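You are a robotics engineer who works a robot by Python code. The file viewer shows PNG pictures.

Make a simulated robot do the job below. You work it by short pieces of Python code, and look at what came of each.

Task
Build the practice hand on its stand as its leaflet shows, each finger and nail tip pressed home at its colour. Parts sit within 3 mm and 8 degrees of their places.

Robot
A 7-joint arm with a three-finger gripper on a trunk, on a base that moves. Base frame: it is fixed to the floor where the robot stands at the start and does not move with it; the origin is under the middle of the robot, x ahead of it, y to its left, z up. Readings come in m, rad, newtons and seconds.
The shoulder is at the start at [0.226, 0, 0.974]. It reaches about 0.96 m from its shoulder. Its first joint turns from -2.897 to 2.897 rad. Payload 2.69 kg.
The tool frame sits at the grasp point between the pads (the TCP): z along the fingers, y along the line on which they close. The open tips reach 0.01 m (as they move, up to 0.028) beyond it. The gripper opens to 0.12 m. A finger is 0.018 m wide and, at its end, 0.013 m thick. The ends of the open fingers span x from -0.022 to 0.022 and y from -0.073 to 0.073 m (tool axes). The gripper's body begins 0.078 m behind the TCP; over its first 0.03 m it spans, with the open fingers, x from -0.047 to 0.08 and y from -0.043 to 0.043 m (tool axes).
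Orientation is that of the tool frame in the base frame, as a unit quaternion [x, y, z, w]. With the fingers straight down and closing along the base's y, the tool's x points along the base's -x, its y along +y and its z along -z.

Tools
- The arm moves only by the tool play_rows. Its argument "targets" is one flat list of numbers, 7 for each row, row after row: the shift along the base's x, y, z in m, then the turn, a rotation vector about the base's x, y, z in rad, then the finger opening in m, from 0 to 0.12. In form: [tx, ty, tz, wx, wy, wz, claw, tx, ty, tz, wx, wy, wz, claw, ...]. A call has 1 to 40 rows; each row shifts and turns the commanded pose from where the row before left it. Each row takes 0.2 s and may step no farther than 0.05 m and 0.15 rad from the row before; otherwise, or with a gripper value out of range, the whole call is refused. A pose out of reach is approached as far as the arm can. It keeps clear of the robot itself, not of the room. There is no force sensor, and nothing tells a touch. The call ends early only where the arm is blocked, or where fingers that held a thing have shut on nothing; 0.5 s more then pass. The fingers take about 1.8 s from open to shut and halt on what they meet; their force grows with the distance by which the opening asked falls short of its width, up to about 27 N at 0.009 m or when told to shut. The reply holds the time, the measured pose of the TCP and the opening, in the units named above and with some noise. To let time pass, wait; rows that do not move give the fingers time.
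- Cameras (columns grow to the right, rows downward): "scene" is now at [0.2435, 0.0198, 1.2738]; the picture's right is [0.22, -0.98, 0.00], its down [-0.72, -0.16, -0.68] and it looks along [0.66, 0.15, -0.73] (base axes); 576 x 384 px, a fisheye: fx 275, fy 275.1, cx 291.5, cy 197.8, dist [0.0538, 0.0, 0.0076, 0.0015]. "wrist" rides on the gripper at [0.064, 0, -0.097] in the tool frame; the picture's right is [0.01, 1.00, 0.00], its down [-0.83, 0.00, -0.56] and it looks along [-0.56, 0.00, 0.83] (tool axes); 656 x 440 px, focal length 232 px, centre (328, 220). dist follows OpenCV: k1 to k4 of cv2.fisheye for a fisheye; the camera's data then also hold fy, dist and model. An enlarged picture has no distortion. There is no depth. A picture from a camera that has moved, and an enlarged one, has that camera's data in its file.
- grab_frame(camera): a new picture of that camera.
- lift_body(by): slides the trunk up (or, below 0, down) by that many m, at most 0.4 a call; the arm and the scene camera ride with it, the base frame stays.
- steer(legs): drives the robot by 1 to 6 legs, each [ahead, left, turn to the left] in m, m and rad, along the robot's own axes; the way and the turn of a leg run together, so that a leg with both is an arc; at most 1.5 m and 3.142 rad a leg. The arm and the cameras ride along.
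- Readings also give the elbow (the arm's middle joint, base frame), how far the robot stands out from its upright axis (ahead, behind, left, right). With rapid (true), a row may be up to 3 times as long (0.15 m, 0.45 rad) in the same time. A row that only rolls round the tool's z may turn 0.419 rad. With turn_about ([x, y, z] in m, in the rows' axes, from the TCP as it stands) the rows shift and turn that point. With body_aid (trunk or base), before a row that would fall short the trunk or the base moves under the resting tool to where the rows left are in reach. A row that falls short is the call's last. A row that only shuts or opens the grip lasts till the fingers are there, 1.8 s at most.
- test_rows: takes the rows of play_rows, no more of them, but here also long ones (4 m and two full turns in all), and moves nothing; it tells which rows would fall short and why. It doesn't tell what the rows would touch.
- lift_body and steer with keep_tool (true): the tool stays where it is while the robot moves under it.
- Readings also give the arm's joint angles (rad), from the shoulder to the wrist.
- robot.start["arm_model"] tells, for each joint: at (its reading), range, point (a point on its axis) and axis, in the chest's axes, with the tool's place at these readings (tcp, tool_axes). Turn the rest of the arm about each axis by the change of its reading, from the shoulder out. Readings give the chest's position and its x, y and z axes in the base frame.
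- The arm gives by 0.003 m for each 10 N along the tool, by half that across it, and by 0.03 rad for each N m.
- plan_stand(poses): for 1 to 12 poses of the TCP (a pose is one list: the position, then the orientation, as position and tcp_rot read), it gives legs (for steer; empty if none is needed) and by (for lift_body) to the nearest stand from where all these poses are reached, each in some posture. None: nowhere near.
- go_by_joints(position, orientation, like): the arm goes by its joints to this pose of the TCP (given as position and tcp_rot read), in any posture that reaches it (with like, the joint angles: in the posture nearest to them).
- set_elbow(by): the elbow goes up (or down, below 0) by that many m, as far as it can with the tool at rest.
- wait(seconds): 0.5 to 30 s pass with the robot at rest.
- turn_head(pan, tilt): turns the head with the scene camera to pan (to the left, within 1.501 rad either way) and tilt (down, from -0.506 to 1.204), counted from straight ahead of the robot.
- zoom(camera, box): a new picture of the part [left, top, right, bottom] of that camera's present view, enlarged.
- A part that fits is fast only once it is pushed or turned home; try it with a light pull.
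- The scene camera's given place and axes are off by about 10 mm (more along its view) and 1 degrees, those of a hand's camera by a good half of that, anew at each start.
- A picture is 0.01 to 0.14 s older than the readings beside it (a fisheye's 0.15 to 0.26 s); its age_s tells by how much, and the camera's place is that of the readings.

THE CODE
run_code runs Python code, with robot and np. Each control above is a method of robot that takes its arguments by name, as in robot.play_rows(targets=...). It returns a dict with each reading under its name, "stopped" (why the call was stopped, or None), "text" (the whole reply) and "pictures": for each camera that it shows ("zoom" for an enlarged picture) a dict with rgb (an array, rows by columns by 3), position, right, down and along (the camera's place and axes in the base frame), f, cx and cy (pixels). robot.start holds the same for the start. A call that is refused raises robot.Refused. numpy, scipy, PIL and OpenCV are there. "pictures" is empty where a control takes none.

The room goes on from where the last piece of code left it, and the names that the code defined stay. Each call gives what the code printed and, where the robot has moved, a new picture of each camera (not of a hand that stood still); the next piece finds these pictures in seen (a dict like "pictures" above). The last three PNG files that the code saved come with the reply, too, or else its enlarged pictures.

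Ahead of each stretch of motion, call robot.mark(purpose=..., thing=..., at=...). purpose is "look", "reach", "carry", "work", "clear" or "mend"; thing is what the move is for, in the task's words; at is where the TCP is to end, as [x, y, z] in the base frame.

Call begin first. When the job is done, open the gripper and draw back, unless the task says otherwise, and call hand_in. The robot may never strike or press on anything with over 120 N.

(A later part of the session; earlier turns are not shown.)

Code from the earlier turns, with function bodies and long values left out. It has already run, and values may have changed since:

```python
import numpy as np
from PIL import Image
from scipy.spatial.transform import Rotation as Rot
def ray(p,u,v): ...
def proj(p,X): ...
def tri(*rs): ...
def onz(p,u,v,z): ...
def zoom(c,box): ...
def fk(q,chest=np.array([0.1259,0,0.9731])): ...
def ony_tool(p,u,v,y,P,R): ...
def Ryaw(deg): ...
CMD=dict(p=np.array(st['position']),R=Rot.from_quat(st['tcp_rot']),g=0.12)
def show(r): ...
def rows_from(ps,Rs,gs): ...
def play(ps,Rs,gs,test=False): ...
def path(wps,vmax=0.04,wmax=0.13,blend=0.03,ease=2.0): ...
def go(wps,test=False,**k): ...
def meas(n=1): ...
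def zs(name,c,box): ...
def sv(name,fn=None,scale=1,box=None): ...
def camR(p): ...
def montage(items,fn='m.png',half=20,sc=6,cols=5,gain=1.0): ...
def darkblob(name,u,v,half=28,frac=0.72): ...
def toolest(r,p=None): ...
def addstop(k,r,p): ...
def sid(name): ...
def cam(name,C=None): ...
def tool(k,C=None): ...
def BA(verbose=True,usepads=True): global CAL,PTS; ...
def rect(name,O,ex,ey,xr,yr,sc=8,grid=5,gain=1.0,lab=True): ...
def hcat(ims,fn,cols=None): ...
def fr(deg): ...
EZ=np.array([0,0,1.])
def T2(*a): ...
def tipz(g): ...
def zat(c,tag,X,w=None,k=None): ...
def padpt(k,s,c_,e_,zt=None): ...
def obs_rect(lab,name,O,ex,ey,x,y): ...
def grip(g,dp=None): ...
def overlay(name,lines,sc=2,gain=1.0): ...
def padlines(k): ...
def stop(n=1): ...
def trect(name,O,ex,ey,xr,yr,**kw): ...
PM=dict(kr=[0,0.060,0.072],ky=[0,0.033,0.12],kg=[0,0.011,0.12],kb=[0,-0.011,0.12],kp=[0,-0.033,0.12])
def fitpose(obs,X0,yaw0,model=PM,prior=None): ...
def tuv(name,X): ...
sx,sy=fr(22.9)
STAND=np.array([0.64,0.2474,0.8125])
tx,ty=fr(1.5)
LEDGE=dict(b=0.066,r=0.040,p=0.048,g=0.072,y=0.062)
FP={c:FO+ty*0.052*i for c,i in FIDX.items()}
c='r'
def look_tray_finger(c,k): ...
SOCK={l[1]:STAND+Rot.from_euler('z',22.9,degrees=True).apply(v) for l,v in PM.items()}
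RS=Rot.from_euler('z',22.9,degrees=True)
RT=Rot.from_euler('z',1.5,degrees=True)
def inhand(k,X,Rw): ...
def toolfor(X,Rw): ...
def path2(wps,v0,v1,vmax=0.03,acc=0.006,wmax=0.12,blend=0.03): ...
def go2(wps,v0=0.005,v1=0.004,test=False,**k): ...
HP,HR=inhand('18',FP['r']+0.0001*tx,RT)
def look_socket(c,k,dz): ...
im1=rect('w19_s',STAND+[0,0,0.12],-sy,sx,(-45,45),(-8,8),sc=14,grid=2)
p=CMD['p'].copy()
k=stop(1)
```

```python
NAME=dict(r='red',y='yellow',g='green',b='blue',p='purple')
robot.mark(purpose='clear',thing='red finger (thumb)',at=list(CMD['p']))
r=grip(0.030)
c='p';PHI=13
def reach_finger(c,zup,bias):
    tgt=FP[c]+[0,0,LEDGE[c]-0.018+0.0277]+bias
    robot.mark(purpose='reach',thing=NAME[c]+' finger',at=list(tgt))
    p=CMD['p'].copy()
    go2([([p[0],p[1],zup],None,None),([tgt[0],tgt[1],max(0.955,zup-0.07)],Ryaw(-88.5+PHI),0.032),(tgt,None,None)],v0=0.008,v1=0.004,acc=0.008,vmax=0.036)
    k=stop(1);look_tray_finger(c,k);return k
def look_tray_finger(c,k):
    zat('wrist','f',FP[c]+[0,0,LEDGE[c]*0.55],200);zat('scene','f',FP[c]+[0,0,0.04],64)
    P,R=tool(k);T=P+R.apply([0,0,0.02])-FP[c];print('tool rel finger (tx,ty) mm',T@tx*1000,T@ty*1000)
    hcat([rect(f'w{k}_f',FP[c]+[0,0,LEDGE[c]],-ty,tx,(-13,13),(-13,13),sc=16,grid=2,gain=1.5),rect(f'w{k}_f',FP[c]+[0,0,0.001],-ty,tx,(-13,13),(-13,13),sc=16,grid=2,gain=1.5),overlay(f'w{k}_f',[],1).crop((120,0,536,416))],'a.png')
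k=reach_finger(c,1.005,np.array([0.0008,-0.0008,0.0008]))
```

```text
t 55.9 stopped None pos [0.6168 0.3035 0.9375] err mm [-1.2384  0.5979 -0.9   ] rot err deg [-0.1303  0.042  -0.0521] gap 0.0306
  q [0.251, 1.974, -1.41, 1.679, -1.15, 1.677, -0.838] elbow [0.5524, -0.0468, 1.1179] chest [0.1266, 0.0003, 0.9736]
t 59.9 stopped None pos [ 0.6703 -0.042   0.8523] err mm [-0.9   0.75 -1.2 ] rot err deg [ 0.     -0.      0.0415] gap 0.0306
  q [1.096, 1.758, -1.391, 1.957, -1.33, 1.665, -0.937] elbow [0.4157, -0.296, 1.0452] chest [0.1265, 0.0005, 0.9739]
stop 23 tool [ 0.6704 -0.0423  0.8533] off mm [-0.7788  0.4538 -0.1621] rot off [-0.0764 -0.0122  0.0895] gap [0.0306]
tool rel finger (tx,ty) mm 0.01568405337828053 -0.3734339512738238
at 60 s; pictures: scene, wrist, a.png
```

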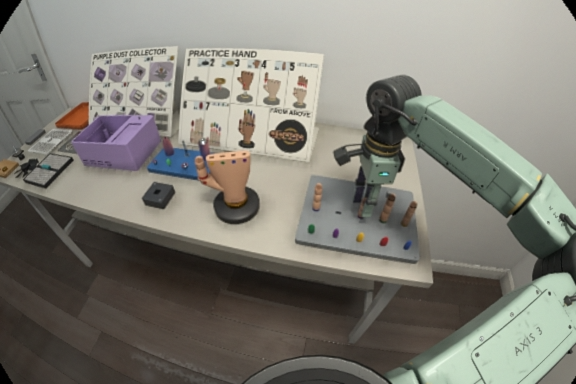

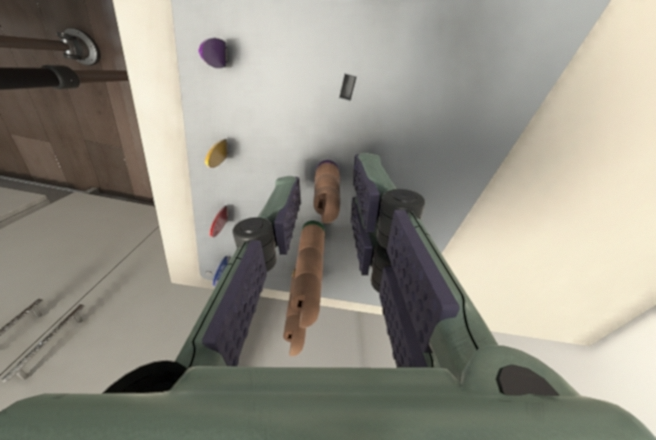

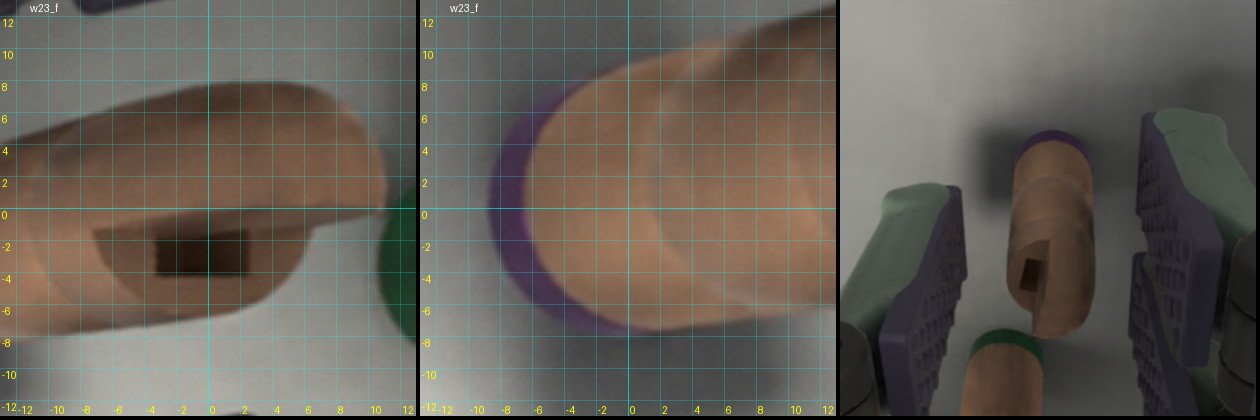

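```python
zs('w23_n1','wrist',[160,15,270,89]);zs('w23_n2','wrist',[160,115,270,189]);zs('w23_n3','wrist',[140,185,300,292])
zat('scene','hand',STAND+[0,0.01,0.10],80)
r=grip(0.003,0.0006*ty)
k=stop(1);look_tray_finger(c,k);sv('s23_hand')
```

```text
t 61.6 stopped None pos [ 0.6706 -0.0416  0.8526] err mm [-0.5843  0.5502 -0.9   ] rot err deg [ 0.     -0.      0.0415] gap 0.013
  q [1.096, 1.758, -1.391, 1.958, -1.33, 1.665, -0.934] elbow [0.4157, -0.296, 1.0452] chest [0.1264, 0.0005, 0.9739]
stop 24 tool [ 0.6702 -0.0416  0.8533] off mm [-1.001   0.5773 -0.1638] rot off [-0.0901  0.0083  0.0426] gap [0.013]
tool rel finger (tx,ty) mm -0.2104305371438411 0.3512957639753787
at 62 s; pictures: scene, wrist, a.png, s23_hand.png
```

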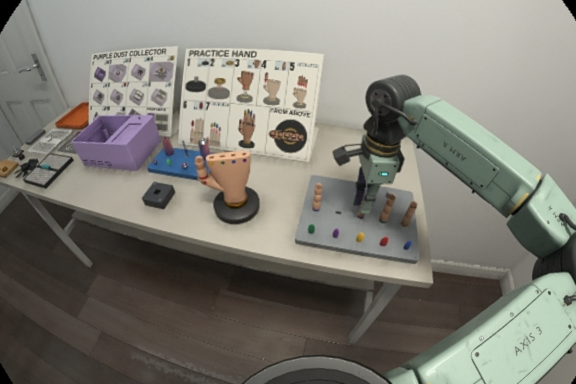

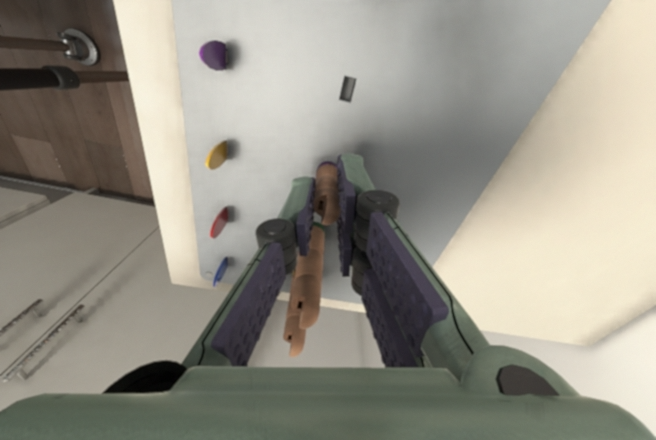

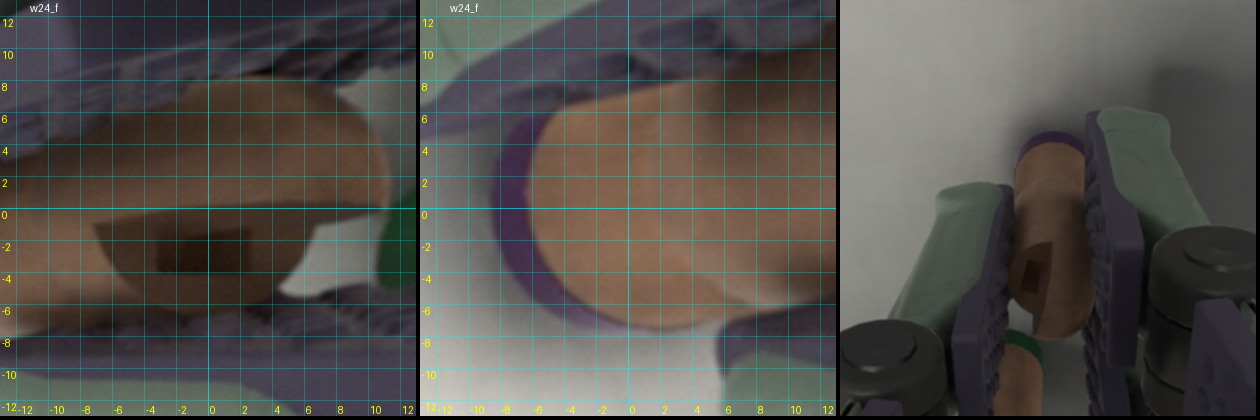

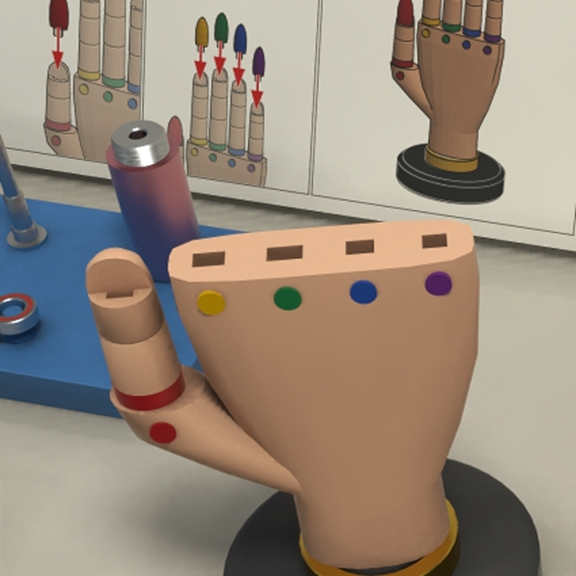

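```python
STAND=np.array([0.64,0.2474,0.8125])+0.00035*sx+0.0002*sy+[0,0,0.0003]
SOCK={l[1]:STAND+RS.apply(v) for l,v in PM.items()}
def look_socket(c,k,dz):
    P,R=tool(k);B=P+R.apply(HP)-SOCK[c];print('base rel socket (sx,sy,z) mm',B@sx*1000,B@sy*1000,B[2]*1000)
    zat('wrist','f',SOCK[c]+[0,0,dz+LEDGE[c]-0.01],150);zat('wrist','s',SOCK[c]+0.012*sy,130);zat('scene','f',SOCK[c]+[0,0,0.025],64)
    Rw=R*HR;Bw=P+R.apply(HP)
    M=Image.new('RGB',(1400,920))
    M.paste(rect(f'w{k}_f',Bw+Rw.apply([0,0,LEDGE[c]]),-sy,sx,(-13,13),(-13,13),sc=16,grid=2,gain=1.5),(0,0))
    M.paste(rect(f'w{k}_s',SOCK[c],-sy,sx,(-46,14),(-13,13),sc=16,grid=2,gain=1.0),(430,0))
    M.paste(rect(f's{k}_f',SOCK[c],-sy,EZ,(-16,16),(-10,22),sc=15,grid=2),(0,430))
    M.paste(rect(f'w{k}_f',Bw+Rw.apply([0,0,0.001]),-sy,sx,(-13,13),(-13,13),sc=16,grid=2,gain=1.5),(490,430))
    M.paste(overlay(f's{k}_f',[],0.84),(912,430))
    M.save('a.png')
def carry_finger(c,bias=np.zeros(3)):
    Pt,Rt=toolfor(SOCK[c],RS);print('HP',HP*1000,'Pt',Pt)
    robot.mark(purpose='carry',thing=NAME[c]+' finger',at=list(Pt))
    p=CMD['p'].copy();Pt=Pt+bias
    if c=='p': w=[(p+[0,0,0.13],None,None),(Pt+[0,0,0.06],Rt,None),(Pt+[0,0,0.016],None,None)]
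    else: w=[(p+[0,0,0.10],None,None),(Pt-0.10*sy-0.05*sx+[0,0,0.06],Ryaw(-88.5+PHI+15),None),(Pt+0.012*sy-0.045*sx+[0,0,0.07],Rt,None),(Pt+0.005*sy+[0,0,0.05],None,None),(Pt+[0,0,0.016],None,None)]
    go2(w,acc=0.006,vmax=0.03)
    k=stop(1);look_socket(c,k,0.015);return k
HP,HR=inhand(k,FP[c]+0.0003*tx+0.0003*ty,RT)
k=carry_finger(c,np.array([0.0005,0,0]))
```

```text
HP [-0.1082  0.5062 58.3362] Pt [0.6526 0.2172 0.9911]
t 66.2 stopped None pos [0.6522 0.2179 1.0071] err mm [-0.8867  0.6997 -0.0362] rot err deg [-0.1173  0.1293  0.056 ] gap 0.013
  q [0.447, 2.035, -1.29, 1.614, -1.079, 1.805, -0.904] elbow [0.5282, -0.106, 1.1432] chest [0.1264, 0.0005, 0.9739]
stop 25 tool [0.6523 0.2177 1.0077] off mm [-0.7485  0.5492  0.5934] rot off [-0.0432  0.0612 -0.0381] gap [0.013]
base rel socket (sx,sy,z) mm -0.08979848930875915 0.5860609465355796 16.592845131241596
at 67 s; pictures: scene, wrist, a.png
```

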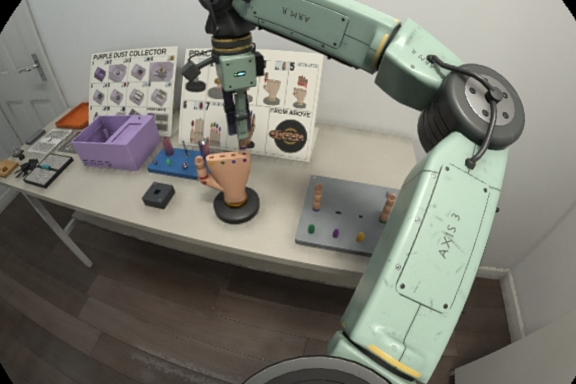

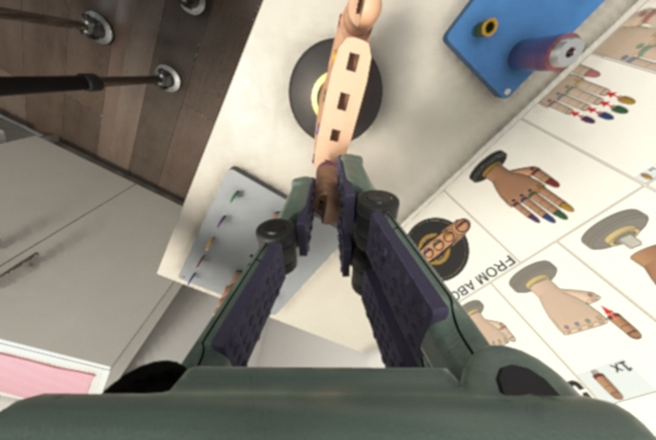

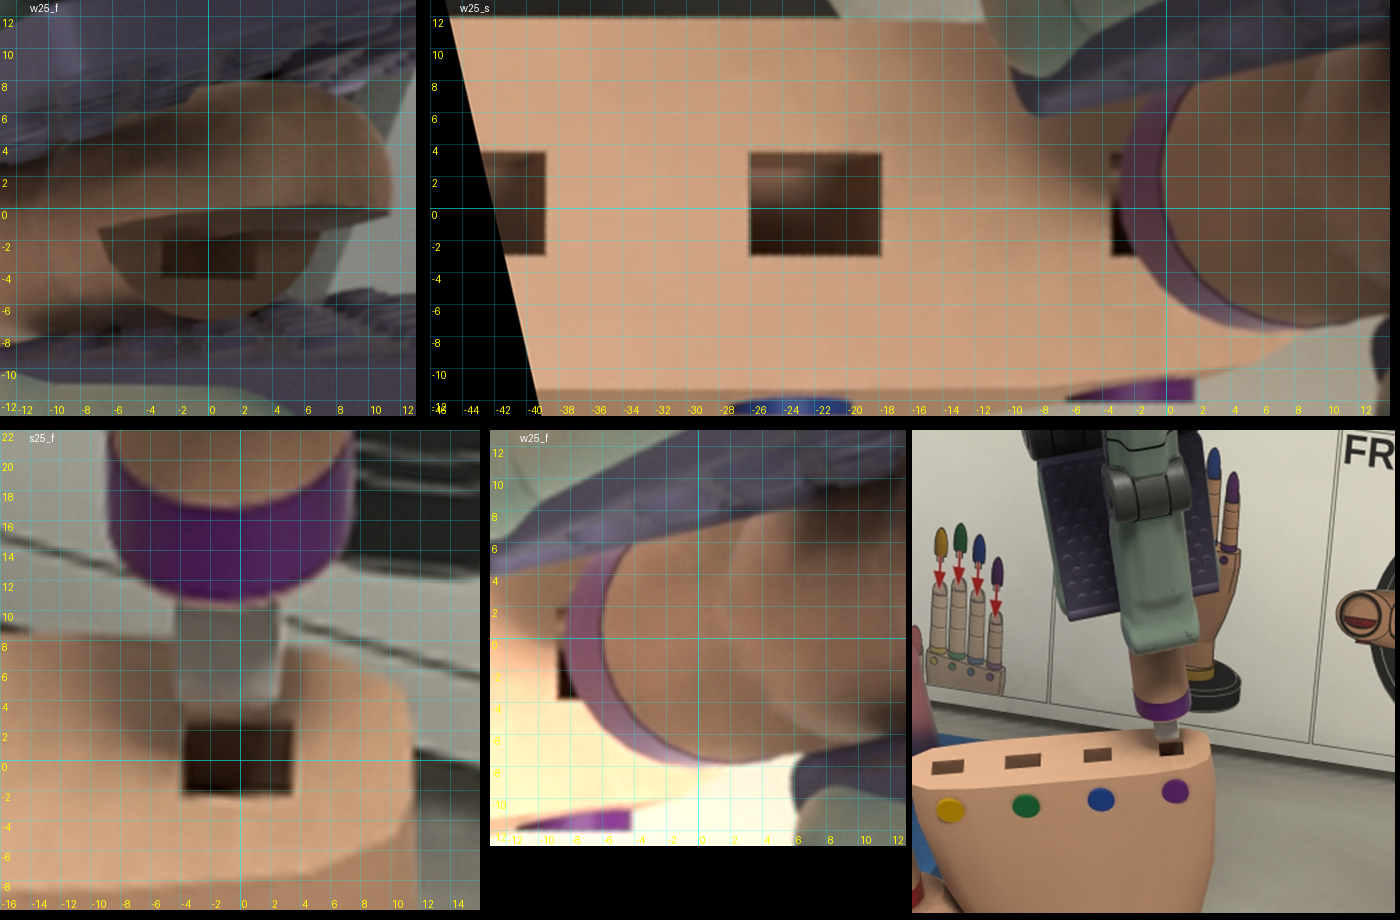

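```python
def insert(c,k,dsx,dsy,thing,seat,press=0.004,pull=0.0017,look=None):
    P,R=tool(k);h=(P+R.apply(HP)-seat)[2];zoff=P[2]-CMD['p'][2]
    p=CMD['p']+dsx/1000*sx+dsy/1000*sy
    robot.mark(purpose='work',thing=thing,at=list(p-[0,0,h]))
    go([(p-[0,0,0.002],None,None),(p-[0,0,h+press],None,None)],vmax=0.0035,ease=1,blend=0.001)
    k1=stop(1);P,R=tool(k1);h1=(P+R.apply(HP)-seat)[2];print('pressed: height over seat mm',h1*1000)
    zat('scene','f',seat+[0,0,0.025],64)
    if h1>0.0013:
        print('NOT SEATED');return k1
    z=P[2]-zoff+pull
    go([([p[0],p[1],z],None,None)],vmax=0.004,ease=1)
    k2=stop(1);P,R=tool(k2);h2=(P+R.apply(HP)-seat)[2];print('pulled: height over seat mm',h2*1000)
    zat('scene','f',seat+[0,0,0.025],64)
    hcat([rect(f's{j}_f',seat,-sy,EZ,(-16,16),(-14,26),sc=14,grid=2) for j in [k1,k2]],'b.png')
    return k2
k=insert(c,k,0.3,-0.6,'purple finger',SOCK[c]);look_socket(c,k,0)
```

```text
t 68.2 stopped None pos [0.6515 0.2161 0.9915] err mm [-2.0966 -0.6643  4.9566] rot err deg [-0.0152  0.0773  0.0561] gap 0.013
  q [0.454, 2.012, -1.306, 1.644, -1.098, 1.778, -0.897] elbow [0.532, -0.1095, 1.1353] chest [0.1263, 0.0, 0.9736]
stop 26 tool [0.6525 0.2163 0.9918] off mm [-1.0763 -0.4609  5.2393] rot off [ 0.0902  0.0369 -0.0195] gap [0.013]
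pressed: height over seat mm 0.6463821099540468
t 69.5 stopped None pos [0.6516 0.2161 0.9915] err mm [-1.9966 -0.6643 -1.3893] rot err deg [0.1389 0.1273 0.0561] gap 0.013
  q [0.456, 2.014, -1.304, 1.644, -1.096, 1.78, -0.899] elbow [0.5294, -0.1101, 1.1359] chest [0.126, 0.0008, 0.9735]
stop 27 tool [0.6525 0.2165 0.9921] off mm [-1.0488 -0.3139 -0.799 ] rot off [0.0657 0.13   0.0606] gap [0.013]
pulled: height over seat mm 0.9532349115086713
base rel socket (sx,sy,z) mm -0.42361356129550753 -0.5619364673686337 0.9532349115086713
at 70 s; pictures: scene, wrist, b.png, a.png
```

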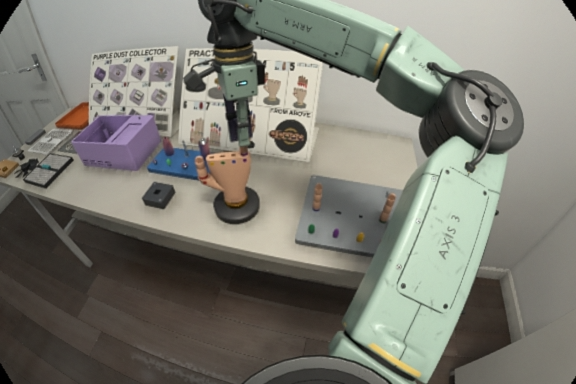

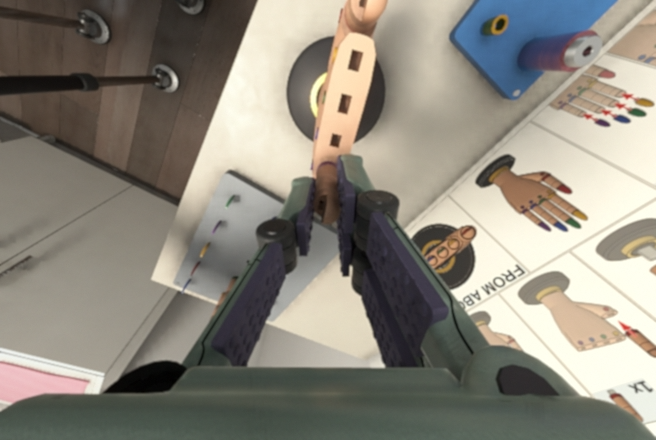

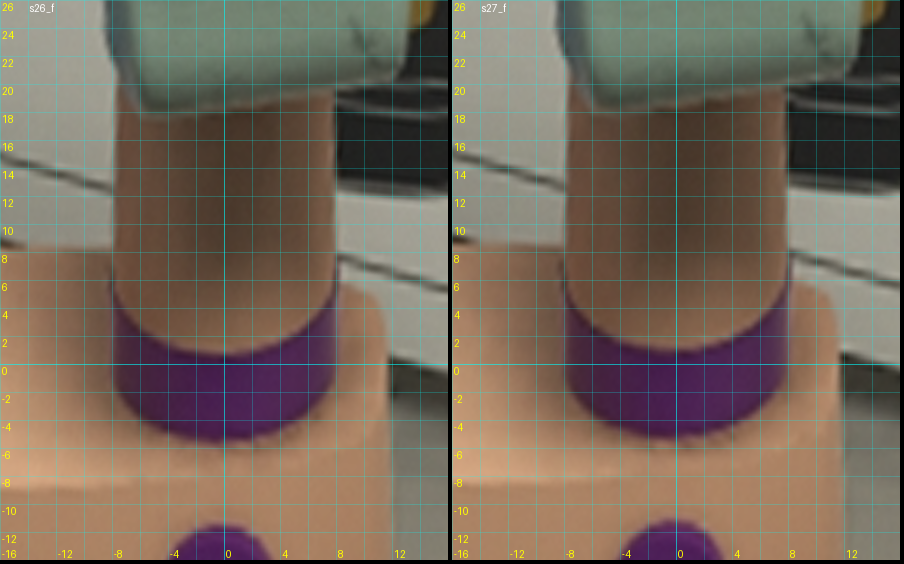

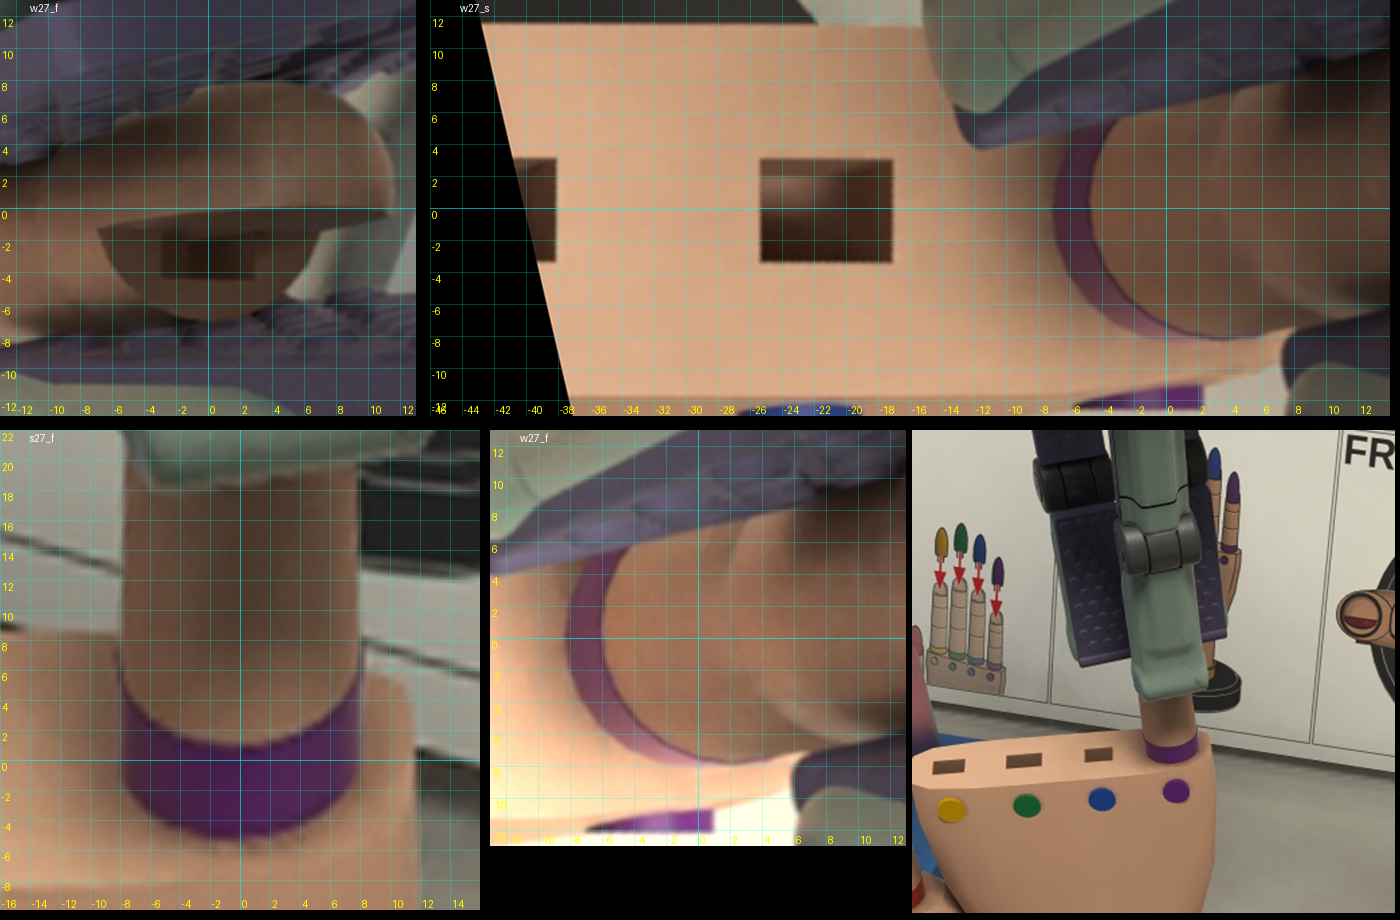

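```python
robot.mark(purpose='clear',thing='purple finger',at=list(CMD['p']))
r=grip(0.026)
c='b'
k=reach_finger(c,1.06,np.array([0.0006,-0.0006,0.0005]))
```

```text
t 70.8 stopped None pos [0.6525 0.2162 0.9915] err mm [-1.0966 -0.5643 -1.3893] rot err deg [0.1389 0.1273 0.0561] gap 0.026
  q [0.456, 2.012, -1.304, 1.641, -1.098, 1.782, -0.902] elbow [0.5301, -0.1099, 1.1381] chest [0.1262, 0.0007, 0.9737]
t 74.0 stopped None pos [0.6667 0.0619 0.8706] err mm [-1.5776  0.4856 -0.6   ] rot err deg [0.2309 0.111  0.0415] gap 0.0303
  q [0.876, 1.843, -1.407, 1.941, -1.257, 1.618, -0.728] elbow [0.4756, -0.2471, 1.0792] chest [0.1249, 0.0004, 0.9752]
stop 28 tool [0.6673 0.0617 0.8713] off mm [-0.9434  0.2844  0.1422] rot off [ 0.1961 -0.0703  0.0323] gap [0.0303]
tool rel finger (tx,ty) mm -0.32527475034678577 -0.2387345250035481
at 75 s; pictures: scene, wrist, a.png
```

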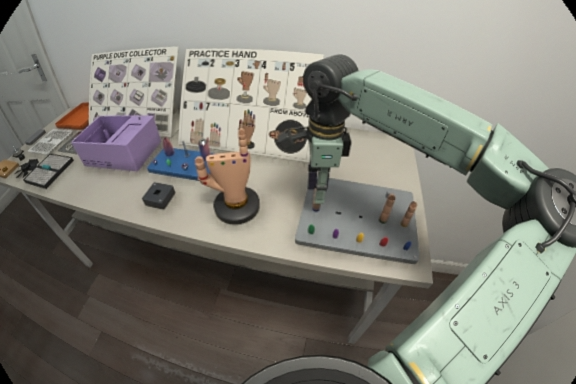

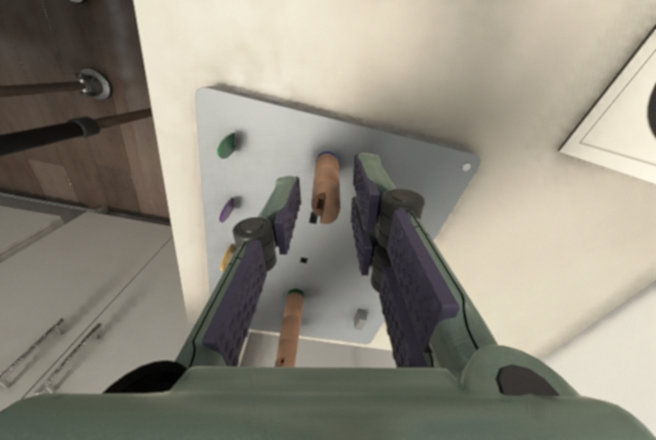

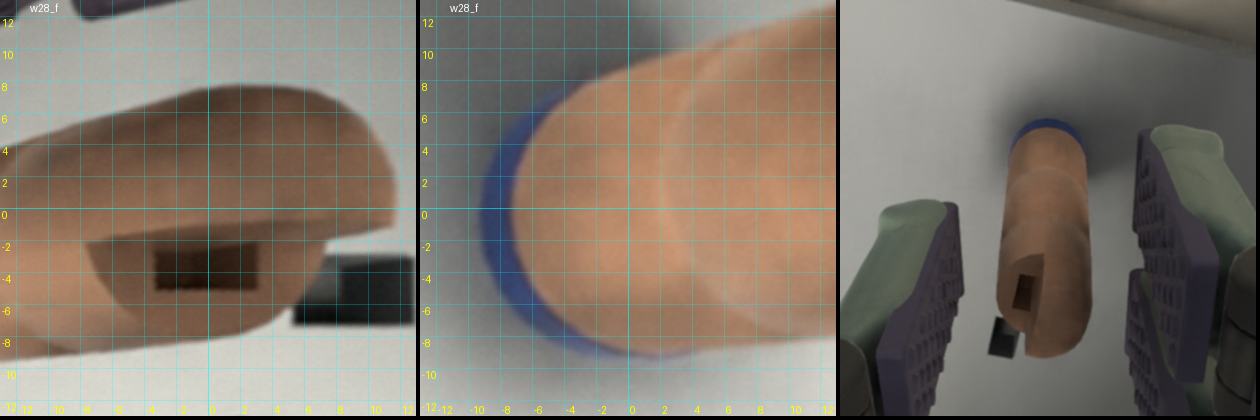

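```python
zs('w28_n1','wrist',[170,110,280,184]);zs('w28_n2','wrist',[170,170,280,244])
r=grip(0.004,-0.0007*tx+0.00035*ty)
k=stop(1);look_tray_finger(c,k)
```

```text
t 75.7 stopped None pos [0.6675 0.0623 0.8701] err mm [-0.0687  0.5541 -1.1   ] rot err deg [ 0.2513 -0.0497  0.0415] gap 0.0146
  q [0.876, 1.843, -1.405, 1.943, -1.257, 1.618, -0.726] elbow [0.4756, -0.2471, 1.0792] chest [0.1249, 0.0004, 0.9752]
stop 29 tool [0.6674 0.0619 0.871 ] off mm [-0.201   0.1672 -0.2458] rot off [ 0.1769 -0.0822  0.0298] gap [0.0146]
tool rel finger (tx,ty) mm -0.282215989847747 -0.03205314327164777
at 76 s; pictures: scene, wrist, a.png
```

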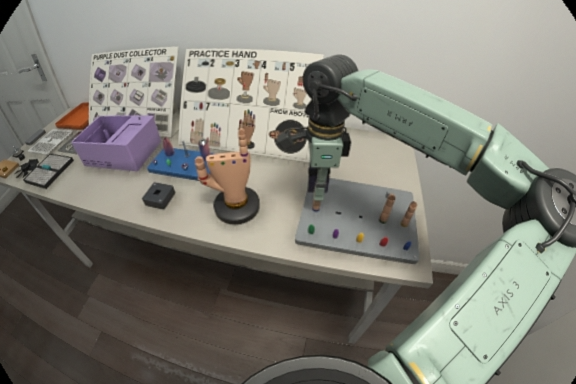

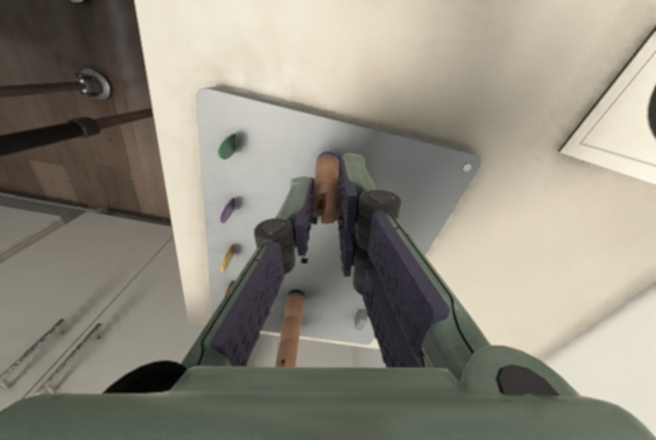

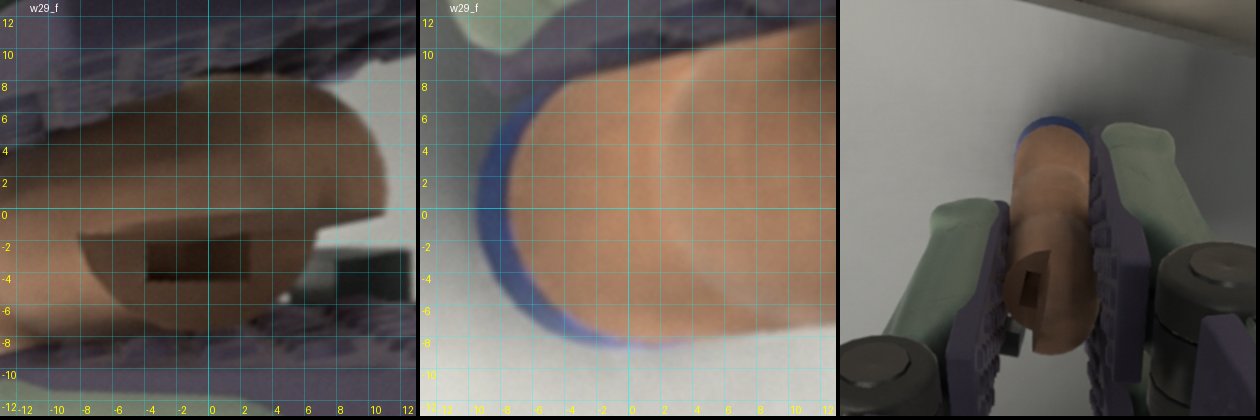

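```python
def set_inhand(k,c,base,top,yaw=0):
    global HP,HR
    b=FP[c]+base[0]/1000*tx+base[1]/1000*ty;t=FP[c]+top[0]/1000*tx+top[1]/1000*ty+[0,0,LEDGE[c]]
    a=(t-b)/np.linalg.norm(t-b)
    HP,HR=inhand(k,b,Rot.from_rotvec(np.cross(EZ,a))*Rot.from_euler('z',yaw,degrees=True)*RT)
def carry_finger(c,bias=np.zeros(3)):
    Pt,Rt=toolfor(SOCK[c],RS);print('HP',HP*1000,'Pt',Pt)
    robot.mark(purpose='carry',thing=NAME[c]+' finger',at=list(Pt))
    p=CMD['p'].copy();Pt=Pt+bias
    w=[(p+[0,0,0.07],None,None),(Pt-0.005*sy-0.045*sx+[0,0,0.06],Rt,None),(Pt+0.002*sy+[0,0,0.05],None,None),(Pt+[0,0,0.016],None,None)]
    go2(w,acc=0.005,vmax=0.03)
    k=stop(1);look_socket(c,k,0.015);return k
set_inhand(k,c,(0.25,0.6),(-0.05,0.65))
k=carry_finger(c,np.array([0.0008,-0.0004,-0.0003]))
```

```text
HP [ 0.3486  0.54   75.9567] Pt [0.6446 0.2368 1.0088]
t 80.1 stopped None pos [0.6455 0.2351 1.0241] err mm [ 0.0831 -1.3114 -0.3554] rot err deg [ 0.0742  0.1636 -0.2888] gap 0.0144
  q [0.384, 2.021, -1.251, 1.571, -1.093, 1.855, -0.862] elbow [0.5365, -0.0879, 1.1447] chest [0.1249, 0.0004, 0.9755]
stop 30 tool [0.6448 0.2361 1.0243] off mm [-0.6297 -0.3347 -0.1259] rot off [ 0.0805  0.1469 -0.1923] gap [0.0144]
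base rel socket (sx,sy,z) mm -0.26414059909748694 -0.5694894135922894 15.575757769107689
at 81 s; pictures: scene, wrist, a.png
```

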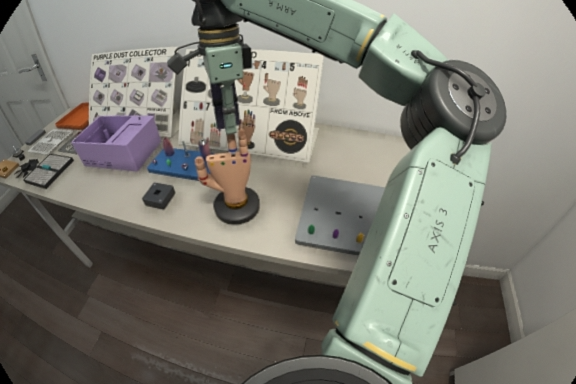

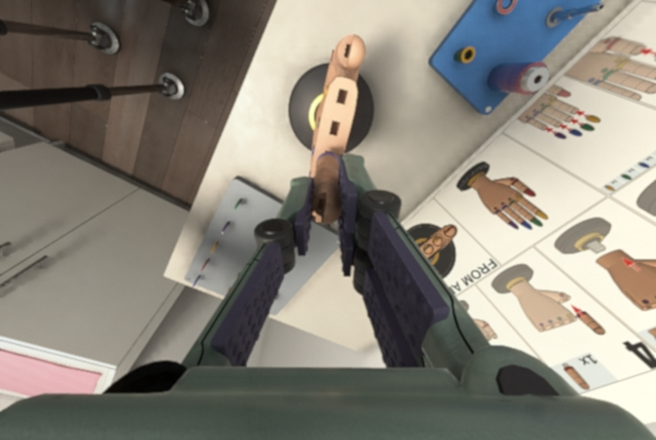

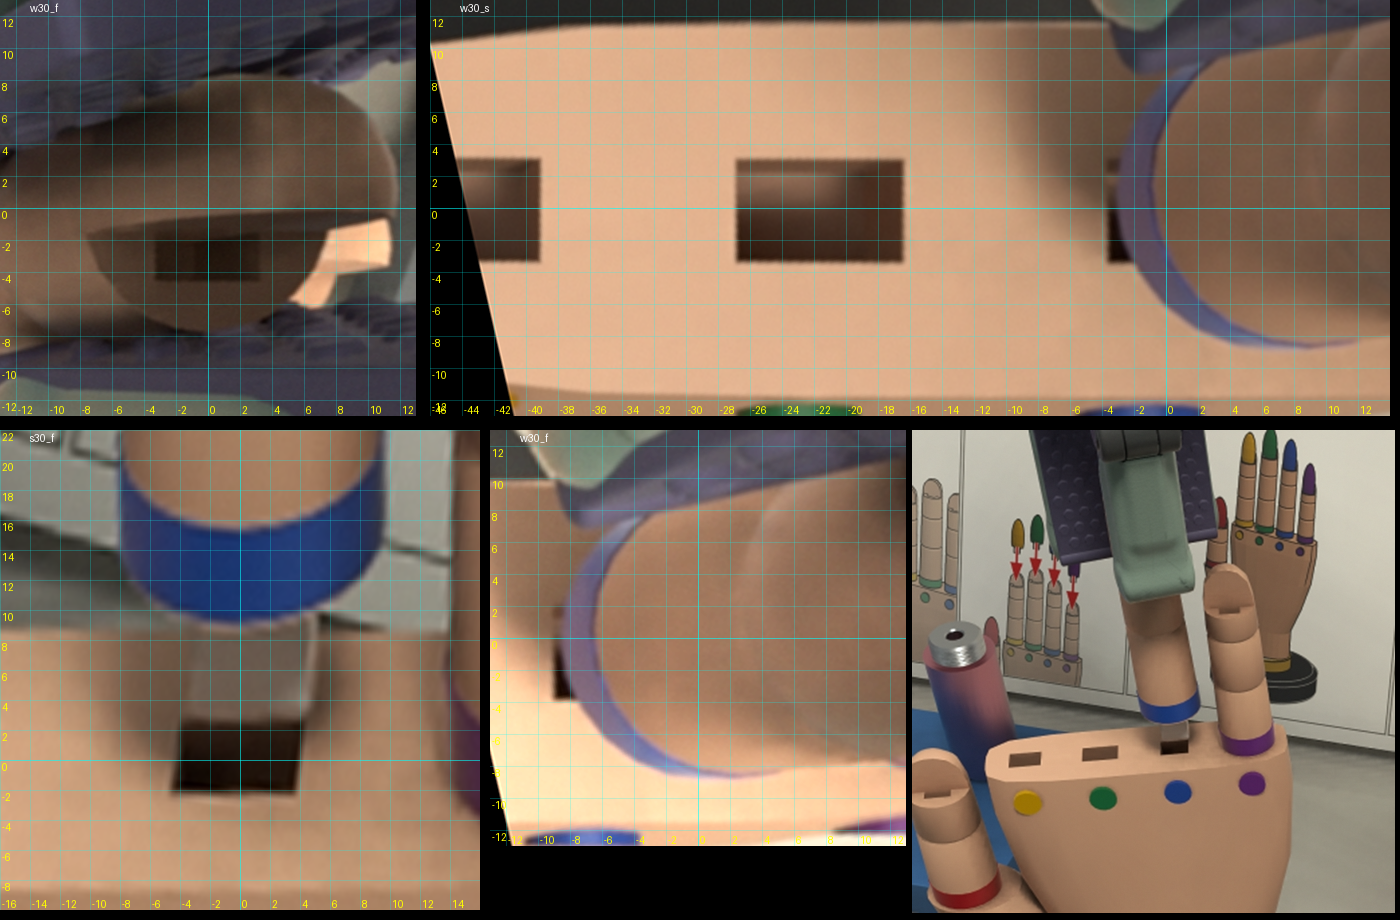

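```python
k=insert(c,k,0.2,0.9,'blue finger',SOCK[c]);look_socket(c,k,0)
```

```text
t 82.1 stopped None pos [0.6446 0.2364 1.0087] err mm [-0.6509 -0.9183  3.8204] rot err deg [ 0.1243  0.0098 -0.3414] gap 0.0144
  q [0.389, 2.002, -1.265, 1.604, -1.108, 1.831, -0.848] elbow [0.5353, -0.094, 1.1339] chest [0.1251, -0.0005, 0.976]
stop 31 tool [0.6441 0.2362 1.009 ] off mm [-1.1786 -1.1176  4.1523] rot off [ 0.0375 -0.0562 -0.256 ] gap [0.0144]
pressed: height over seat mm 0.27703286955838013
t 83.4 stopped None pos [0.6448 0.2366 1.0088] err mm [-0.4509 -0.7183 -2.0578] rot err deg [-0.0798  0.1136 -0.2885] gap 0.0144
  q [0.389, 2.004, -1.265, 1.602, -1.105, 1.833, -0.85] elbow [0.5388, -0.0907, 1.133] chest [0.126, -0.0004, 0.9752]
stop 32 tool [0.6443 0.2364 1.0092] off mm [-0.9746 -0.8753 -1.6519] rot off [-0.0347  0.0633 -0.1764] gap [0.0144]
pulled: height over seat mm 0.4502061126945289
base rel socket (sx,sy,z) mm -0.549999665979181 -0.2170652047079564 0.4502061126945289
at 84 s; pictures: scene, wrist, b.png, a.png
```

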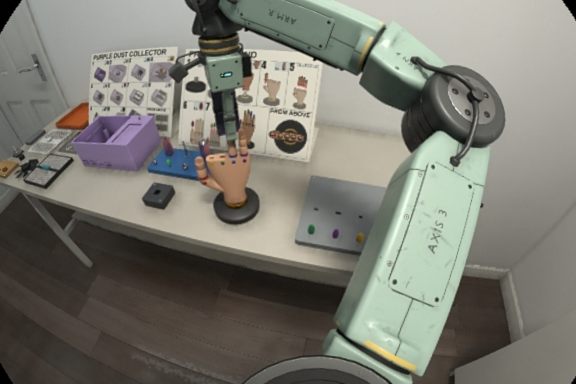

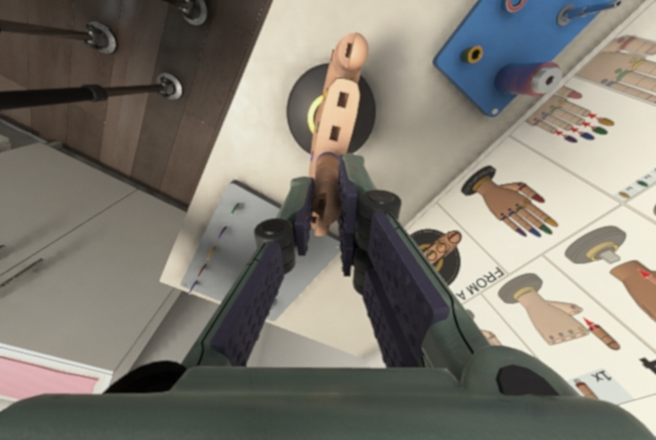

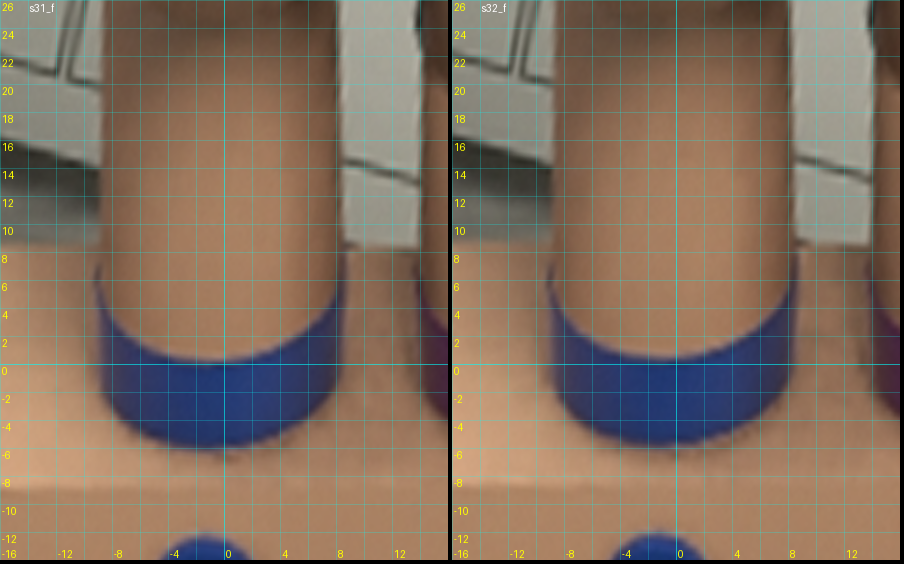

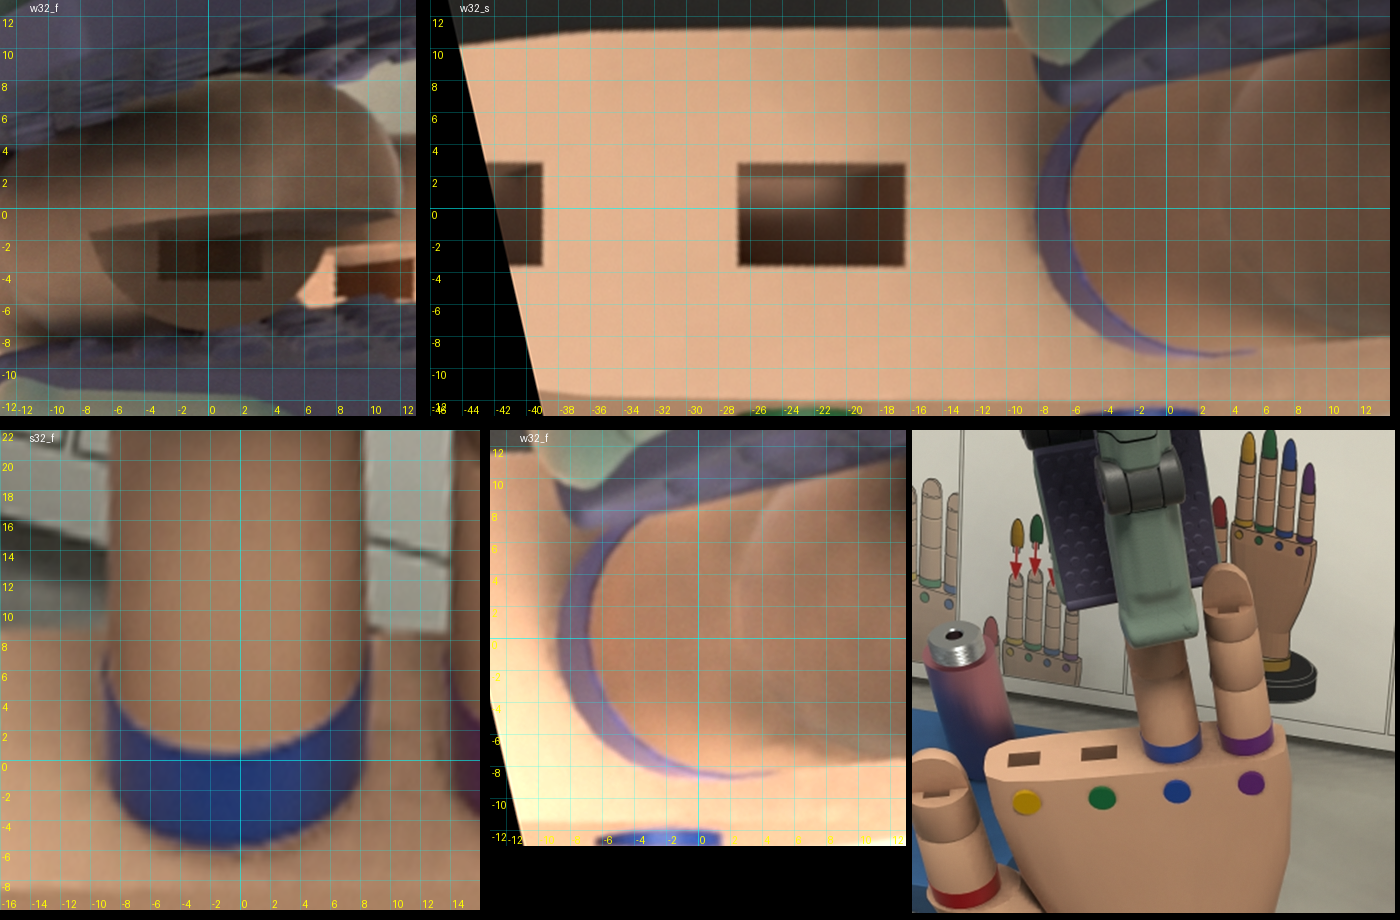

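```python
robot.mark(purpose='clear',thing='blue finger',at=list(CMD['p']))
r=grip(0.027)
c='g'
k=reach_finger(c,1.075,np.array([0.0003,-0.0003,0.0003]))
```

```text
t 84.9 stopped None pos [0.6441 0.2375 1.0104] err mm [-1.1509  0.1817 -0.4578] rot err deg [-0.0798  0.1136 -0.2885] gap 0.0276
  q [0.387, 2.005, -1.264, 1.6, -1.105, 1.834, -0.85] elbow [0.5388, -0.0907, 1.133] chest [0.1259, -0.0004, 0.9754]
t 89.0 stopped None pos [ 0.6724 -0.0947  0.8772] err mm [ 0.3388 -0.4678  0.2   ] rot err deg [0.1607 0.0204 0.2022] gap 0.0303
  q [1.192, 1.796, -1.368, 1.901, -1.288, 1.684, -1.08] elbow [0.3884, -0.3136, 1.0591] chest [0.126, 0.0002, 0.9742]
stop 33 tool [ 0.6722 -0.0944  0.8774] off mm [ 0.1091 -0.1839  0.4442] rot off [0.1985 0.0359 0.2206] gap [0.0303]
tool rel finger (tx,ty) mm 0.385472750171026 -0.4248078883970379
at 90 s; pictures: scene, wrist, a.png
```

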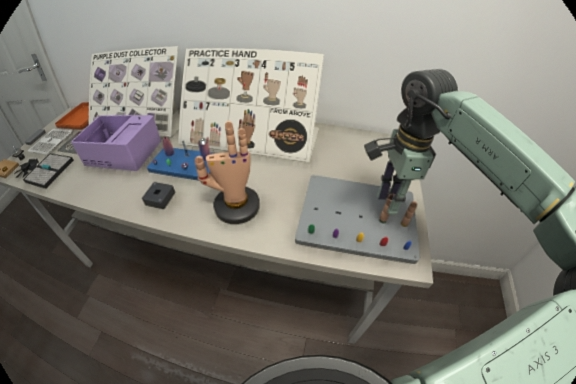

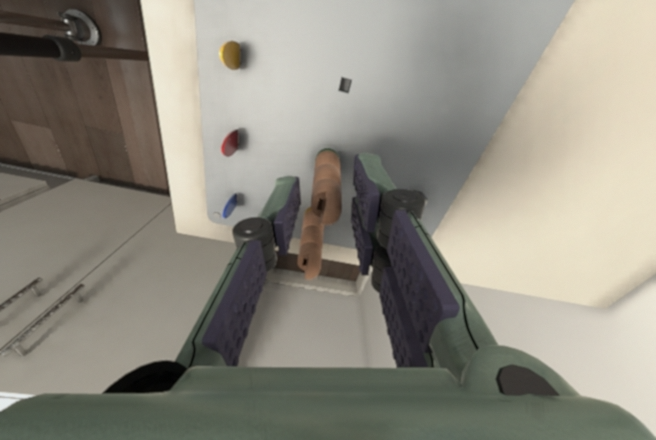

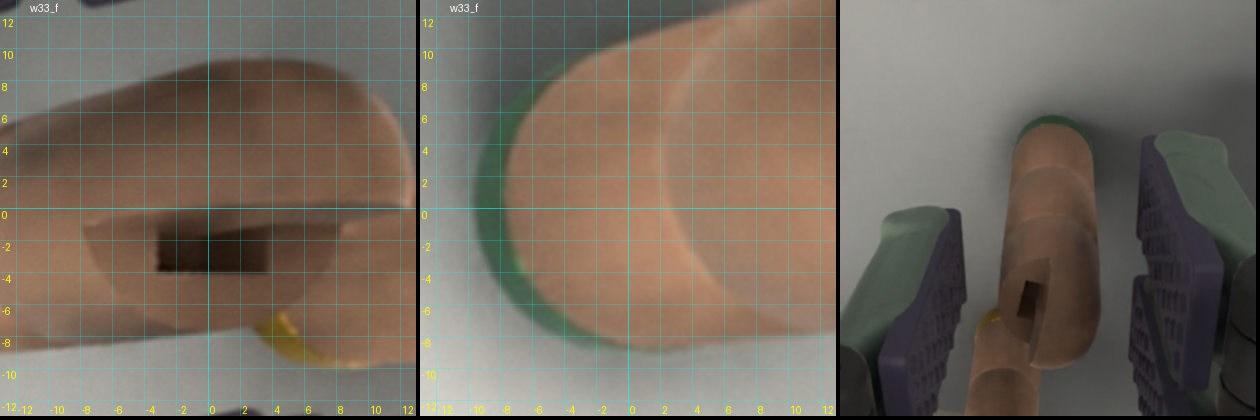

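```python
zs('w33_n1','wrist',[180,20,290,94]);zs('w33_n2','wrist',[180,105,290,179]);zs('w33_n3','wrist',[180,170,290,244])
r=grip(0.005,-0.0003*tx+0.0001*ty)
k=stop(1);look_tray_finger(c,k)
```

```text
t 90.7 stopped None pos [ 0.6714 -0.0942  0.8758] err mm [-0.3587 -0.0599 -1.2   ] rot err deg [0.2308 0.111  0.2022] gap 0.0154
  q [1.194, 1.794, -1.367, 1.902, -1.288, 1.684, -1.079] elbow [0.3884, -0.3136, 1.0591] chest [0.126, 0.0002, 0.9742]
stop 34 tool [ 0.6714 -0.0941  0.8766] off mm [-0.3551  0.0241 -0.3516] rot off [0.1627 0.017  0.1734] gap [0.0154]
tool rel finger (tx,ty) mm -0.3668212206343702 -0.11748296230774587
at 91 s; pictures: scene, wrist, a.png
```

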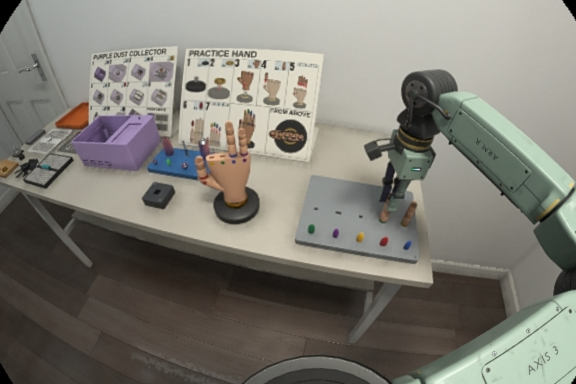

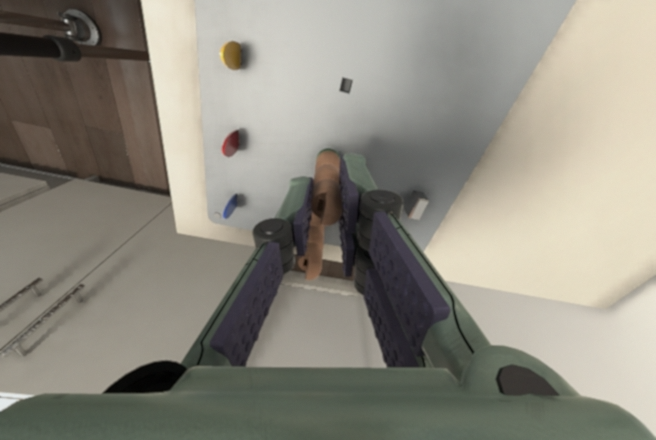

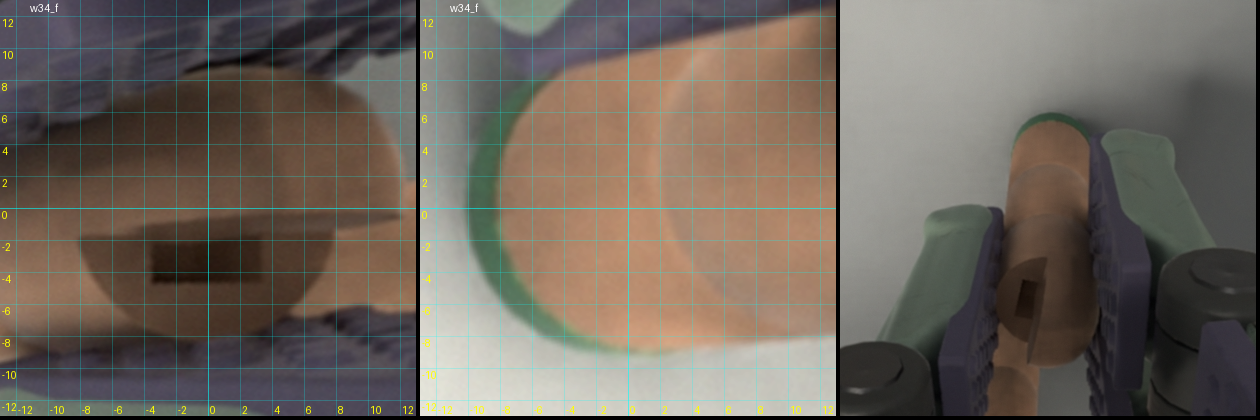

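```python
set_inhand(k,c,(0.35,0.1),(-0.15,0.1))
k=carry_finger(c,np.array([0.0008,0.0,0.0]))
```

```text
HP [-0.1256  0.7211 81.6487] Pt [0.6359 0.2575 1.0145]
t 95.9 stopped None pos [0.6346 0.2593 1.0291] err mm [-2.1372  1.7558 -1.3514] rot err deg [ 0.0126  0.0703 -0.1763] gap 0.0154
  q [0.325, 2.04, -1.264, 1.543, -1.08, 1.857, -0.833] elbow [0.5373, -0.0689, 1.1488] chest [0.1256, 0.0003, 0.9758]
stop 35 tool [0.6348 0.2584 1.0296] off mm [-1.9381  0.8769 -0.8269] rot off [-0.0007  0.0583 -0.0888] gap [0.0154]
base rel socket (sx,sy,z) mm -0.7836358396665131 1.2818842845804073 15.173118950985497
at 96 s; pictures: scene, wrist, a.png
```

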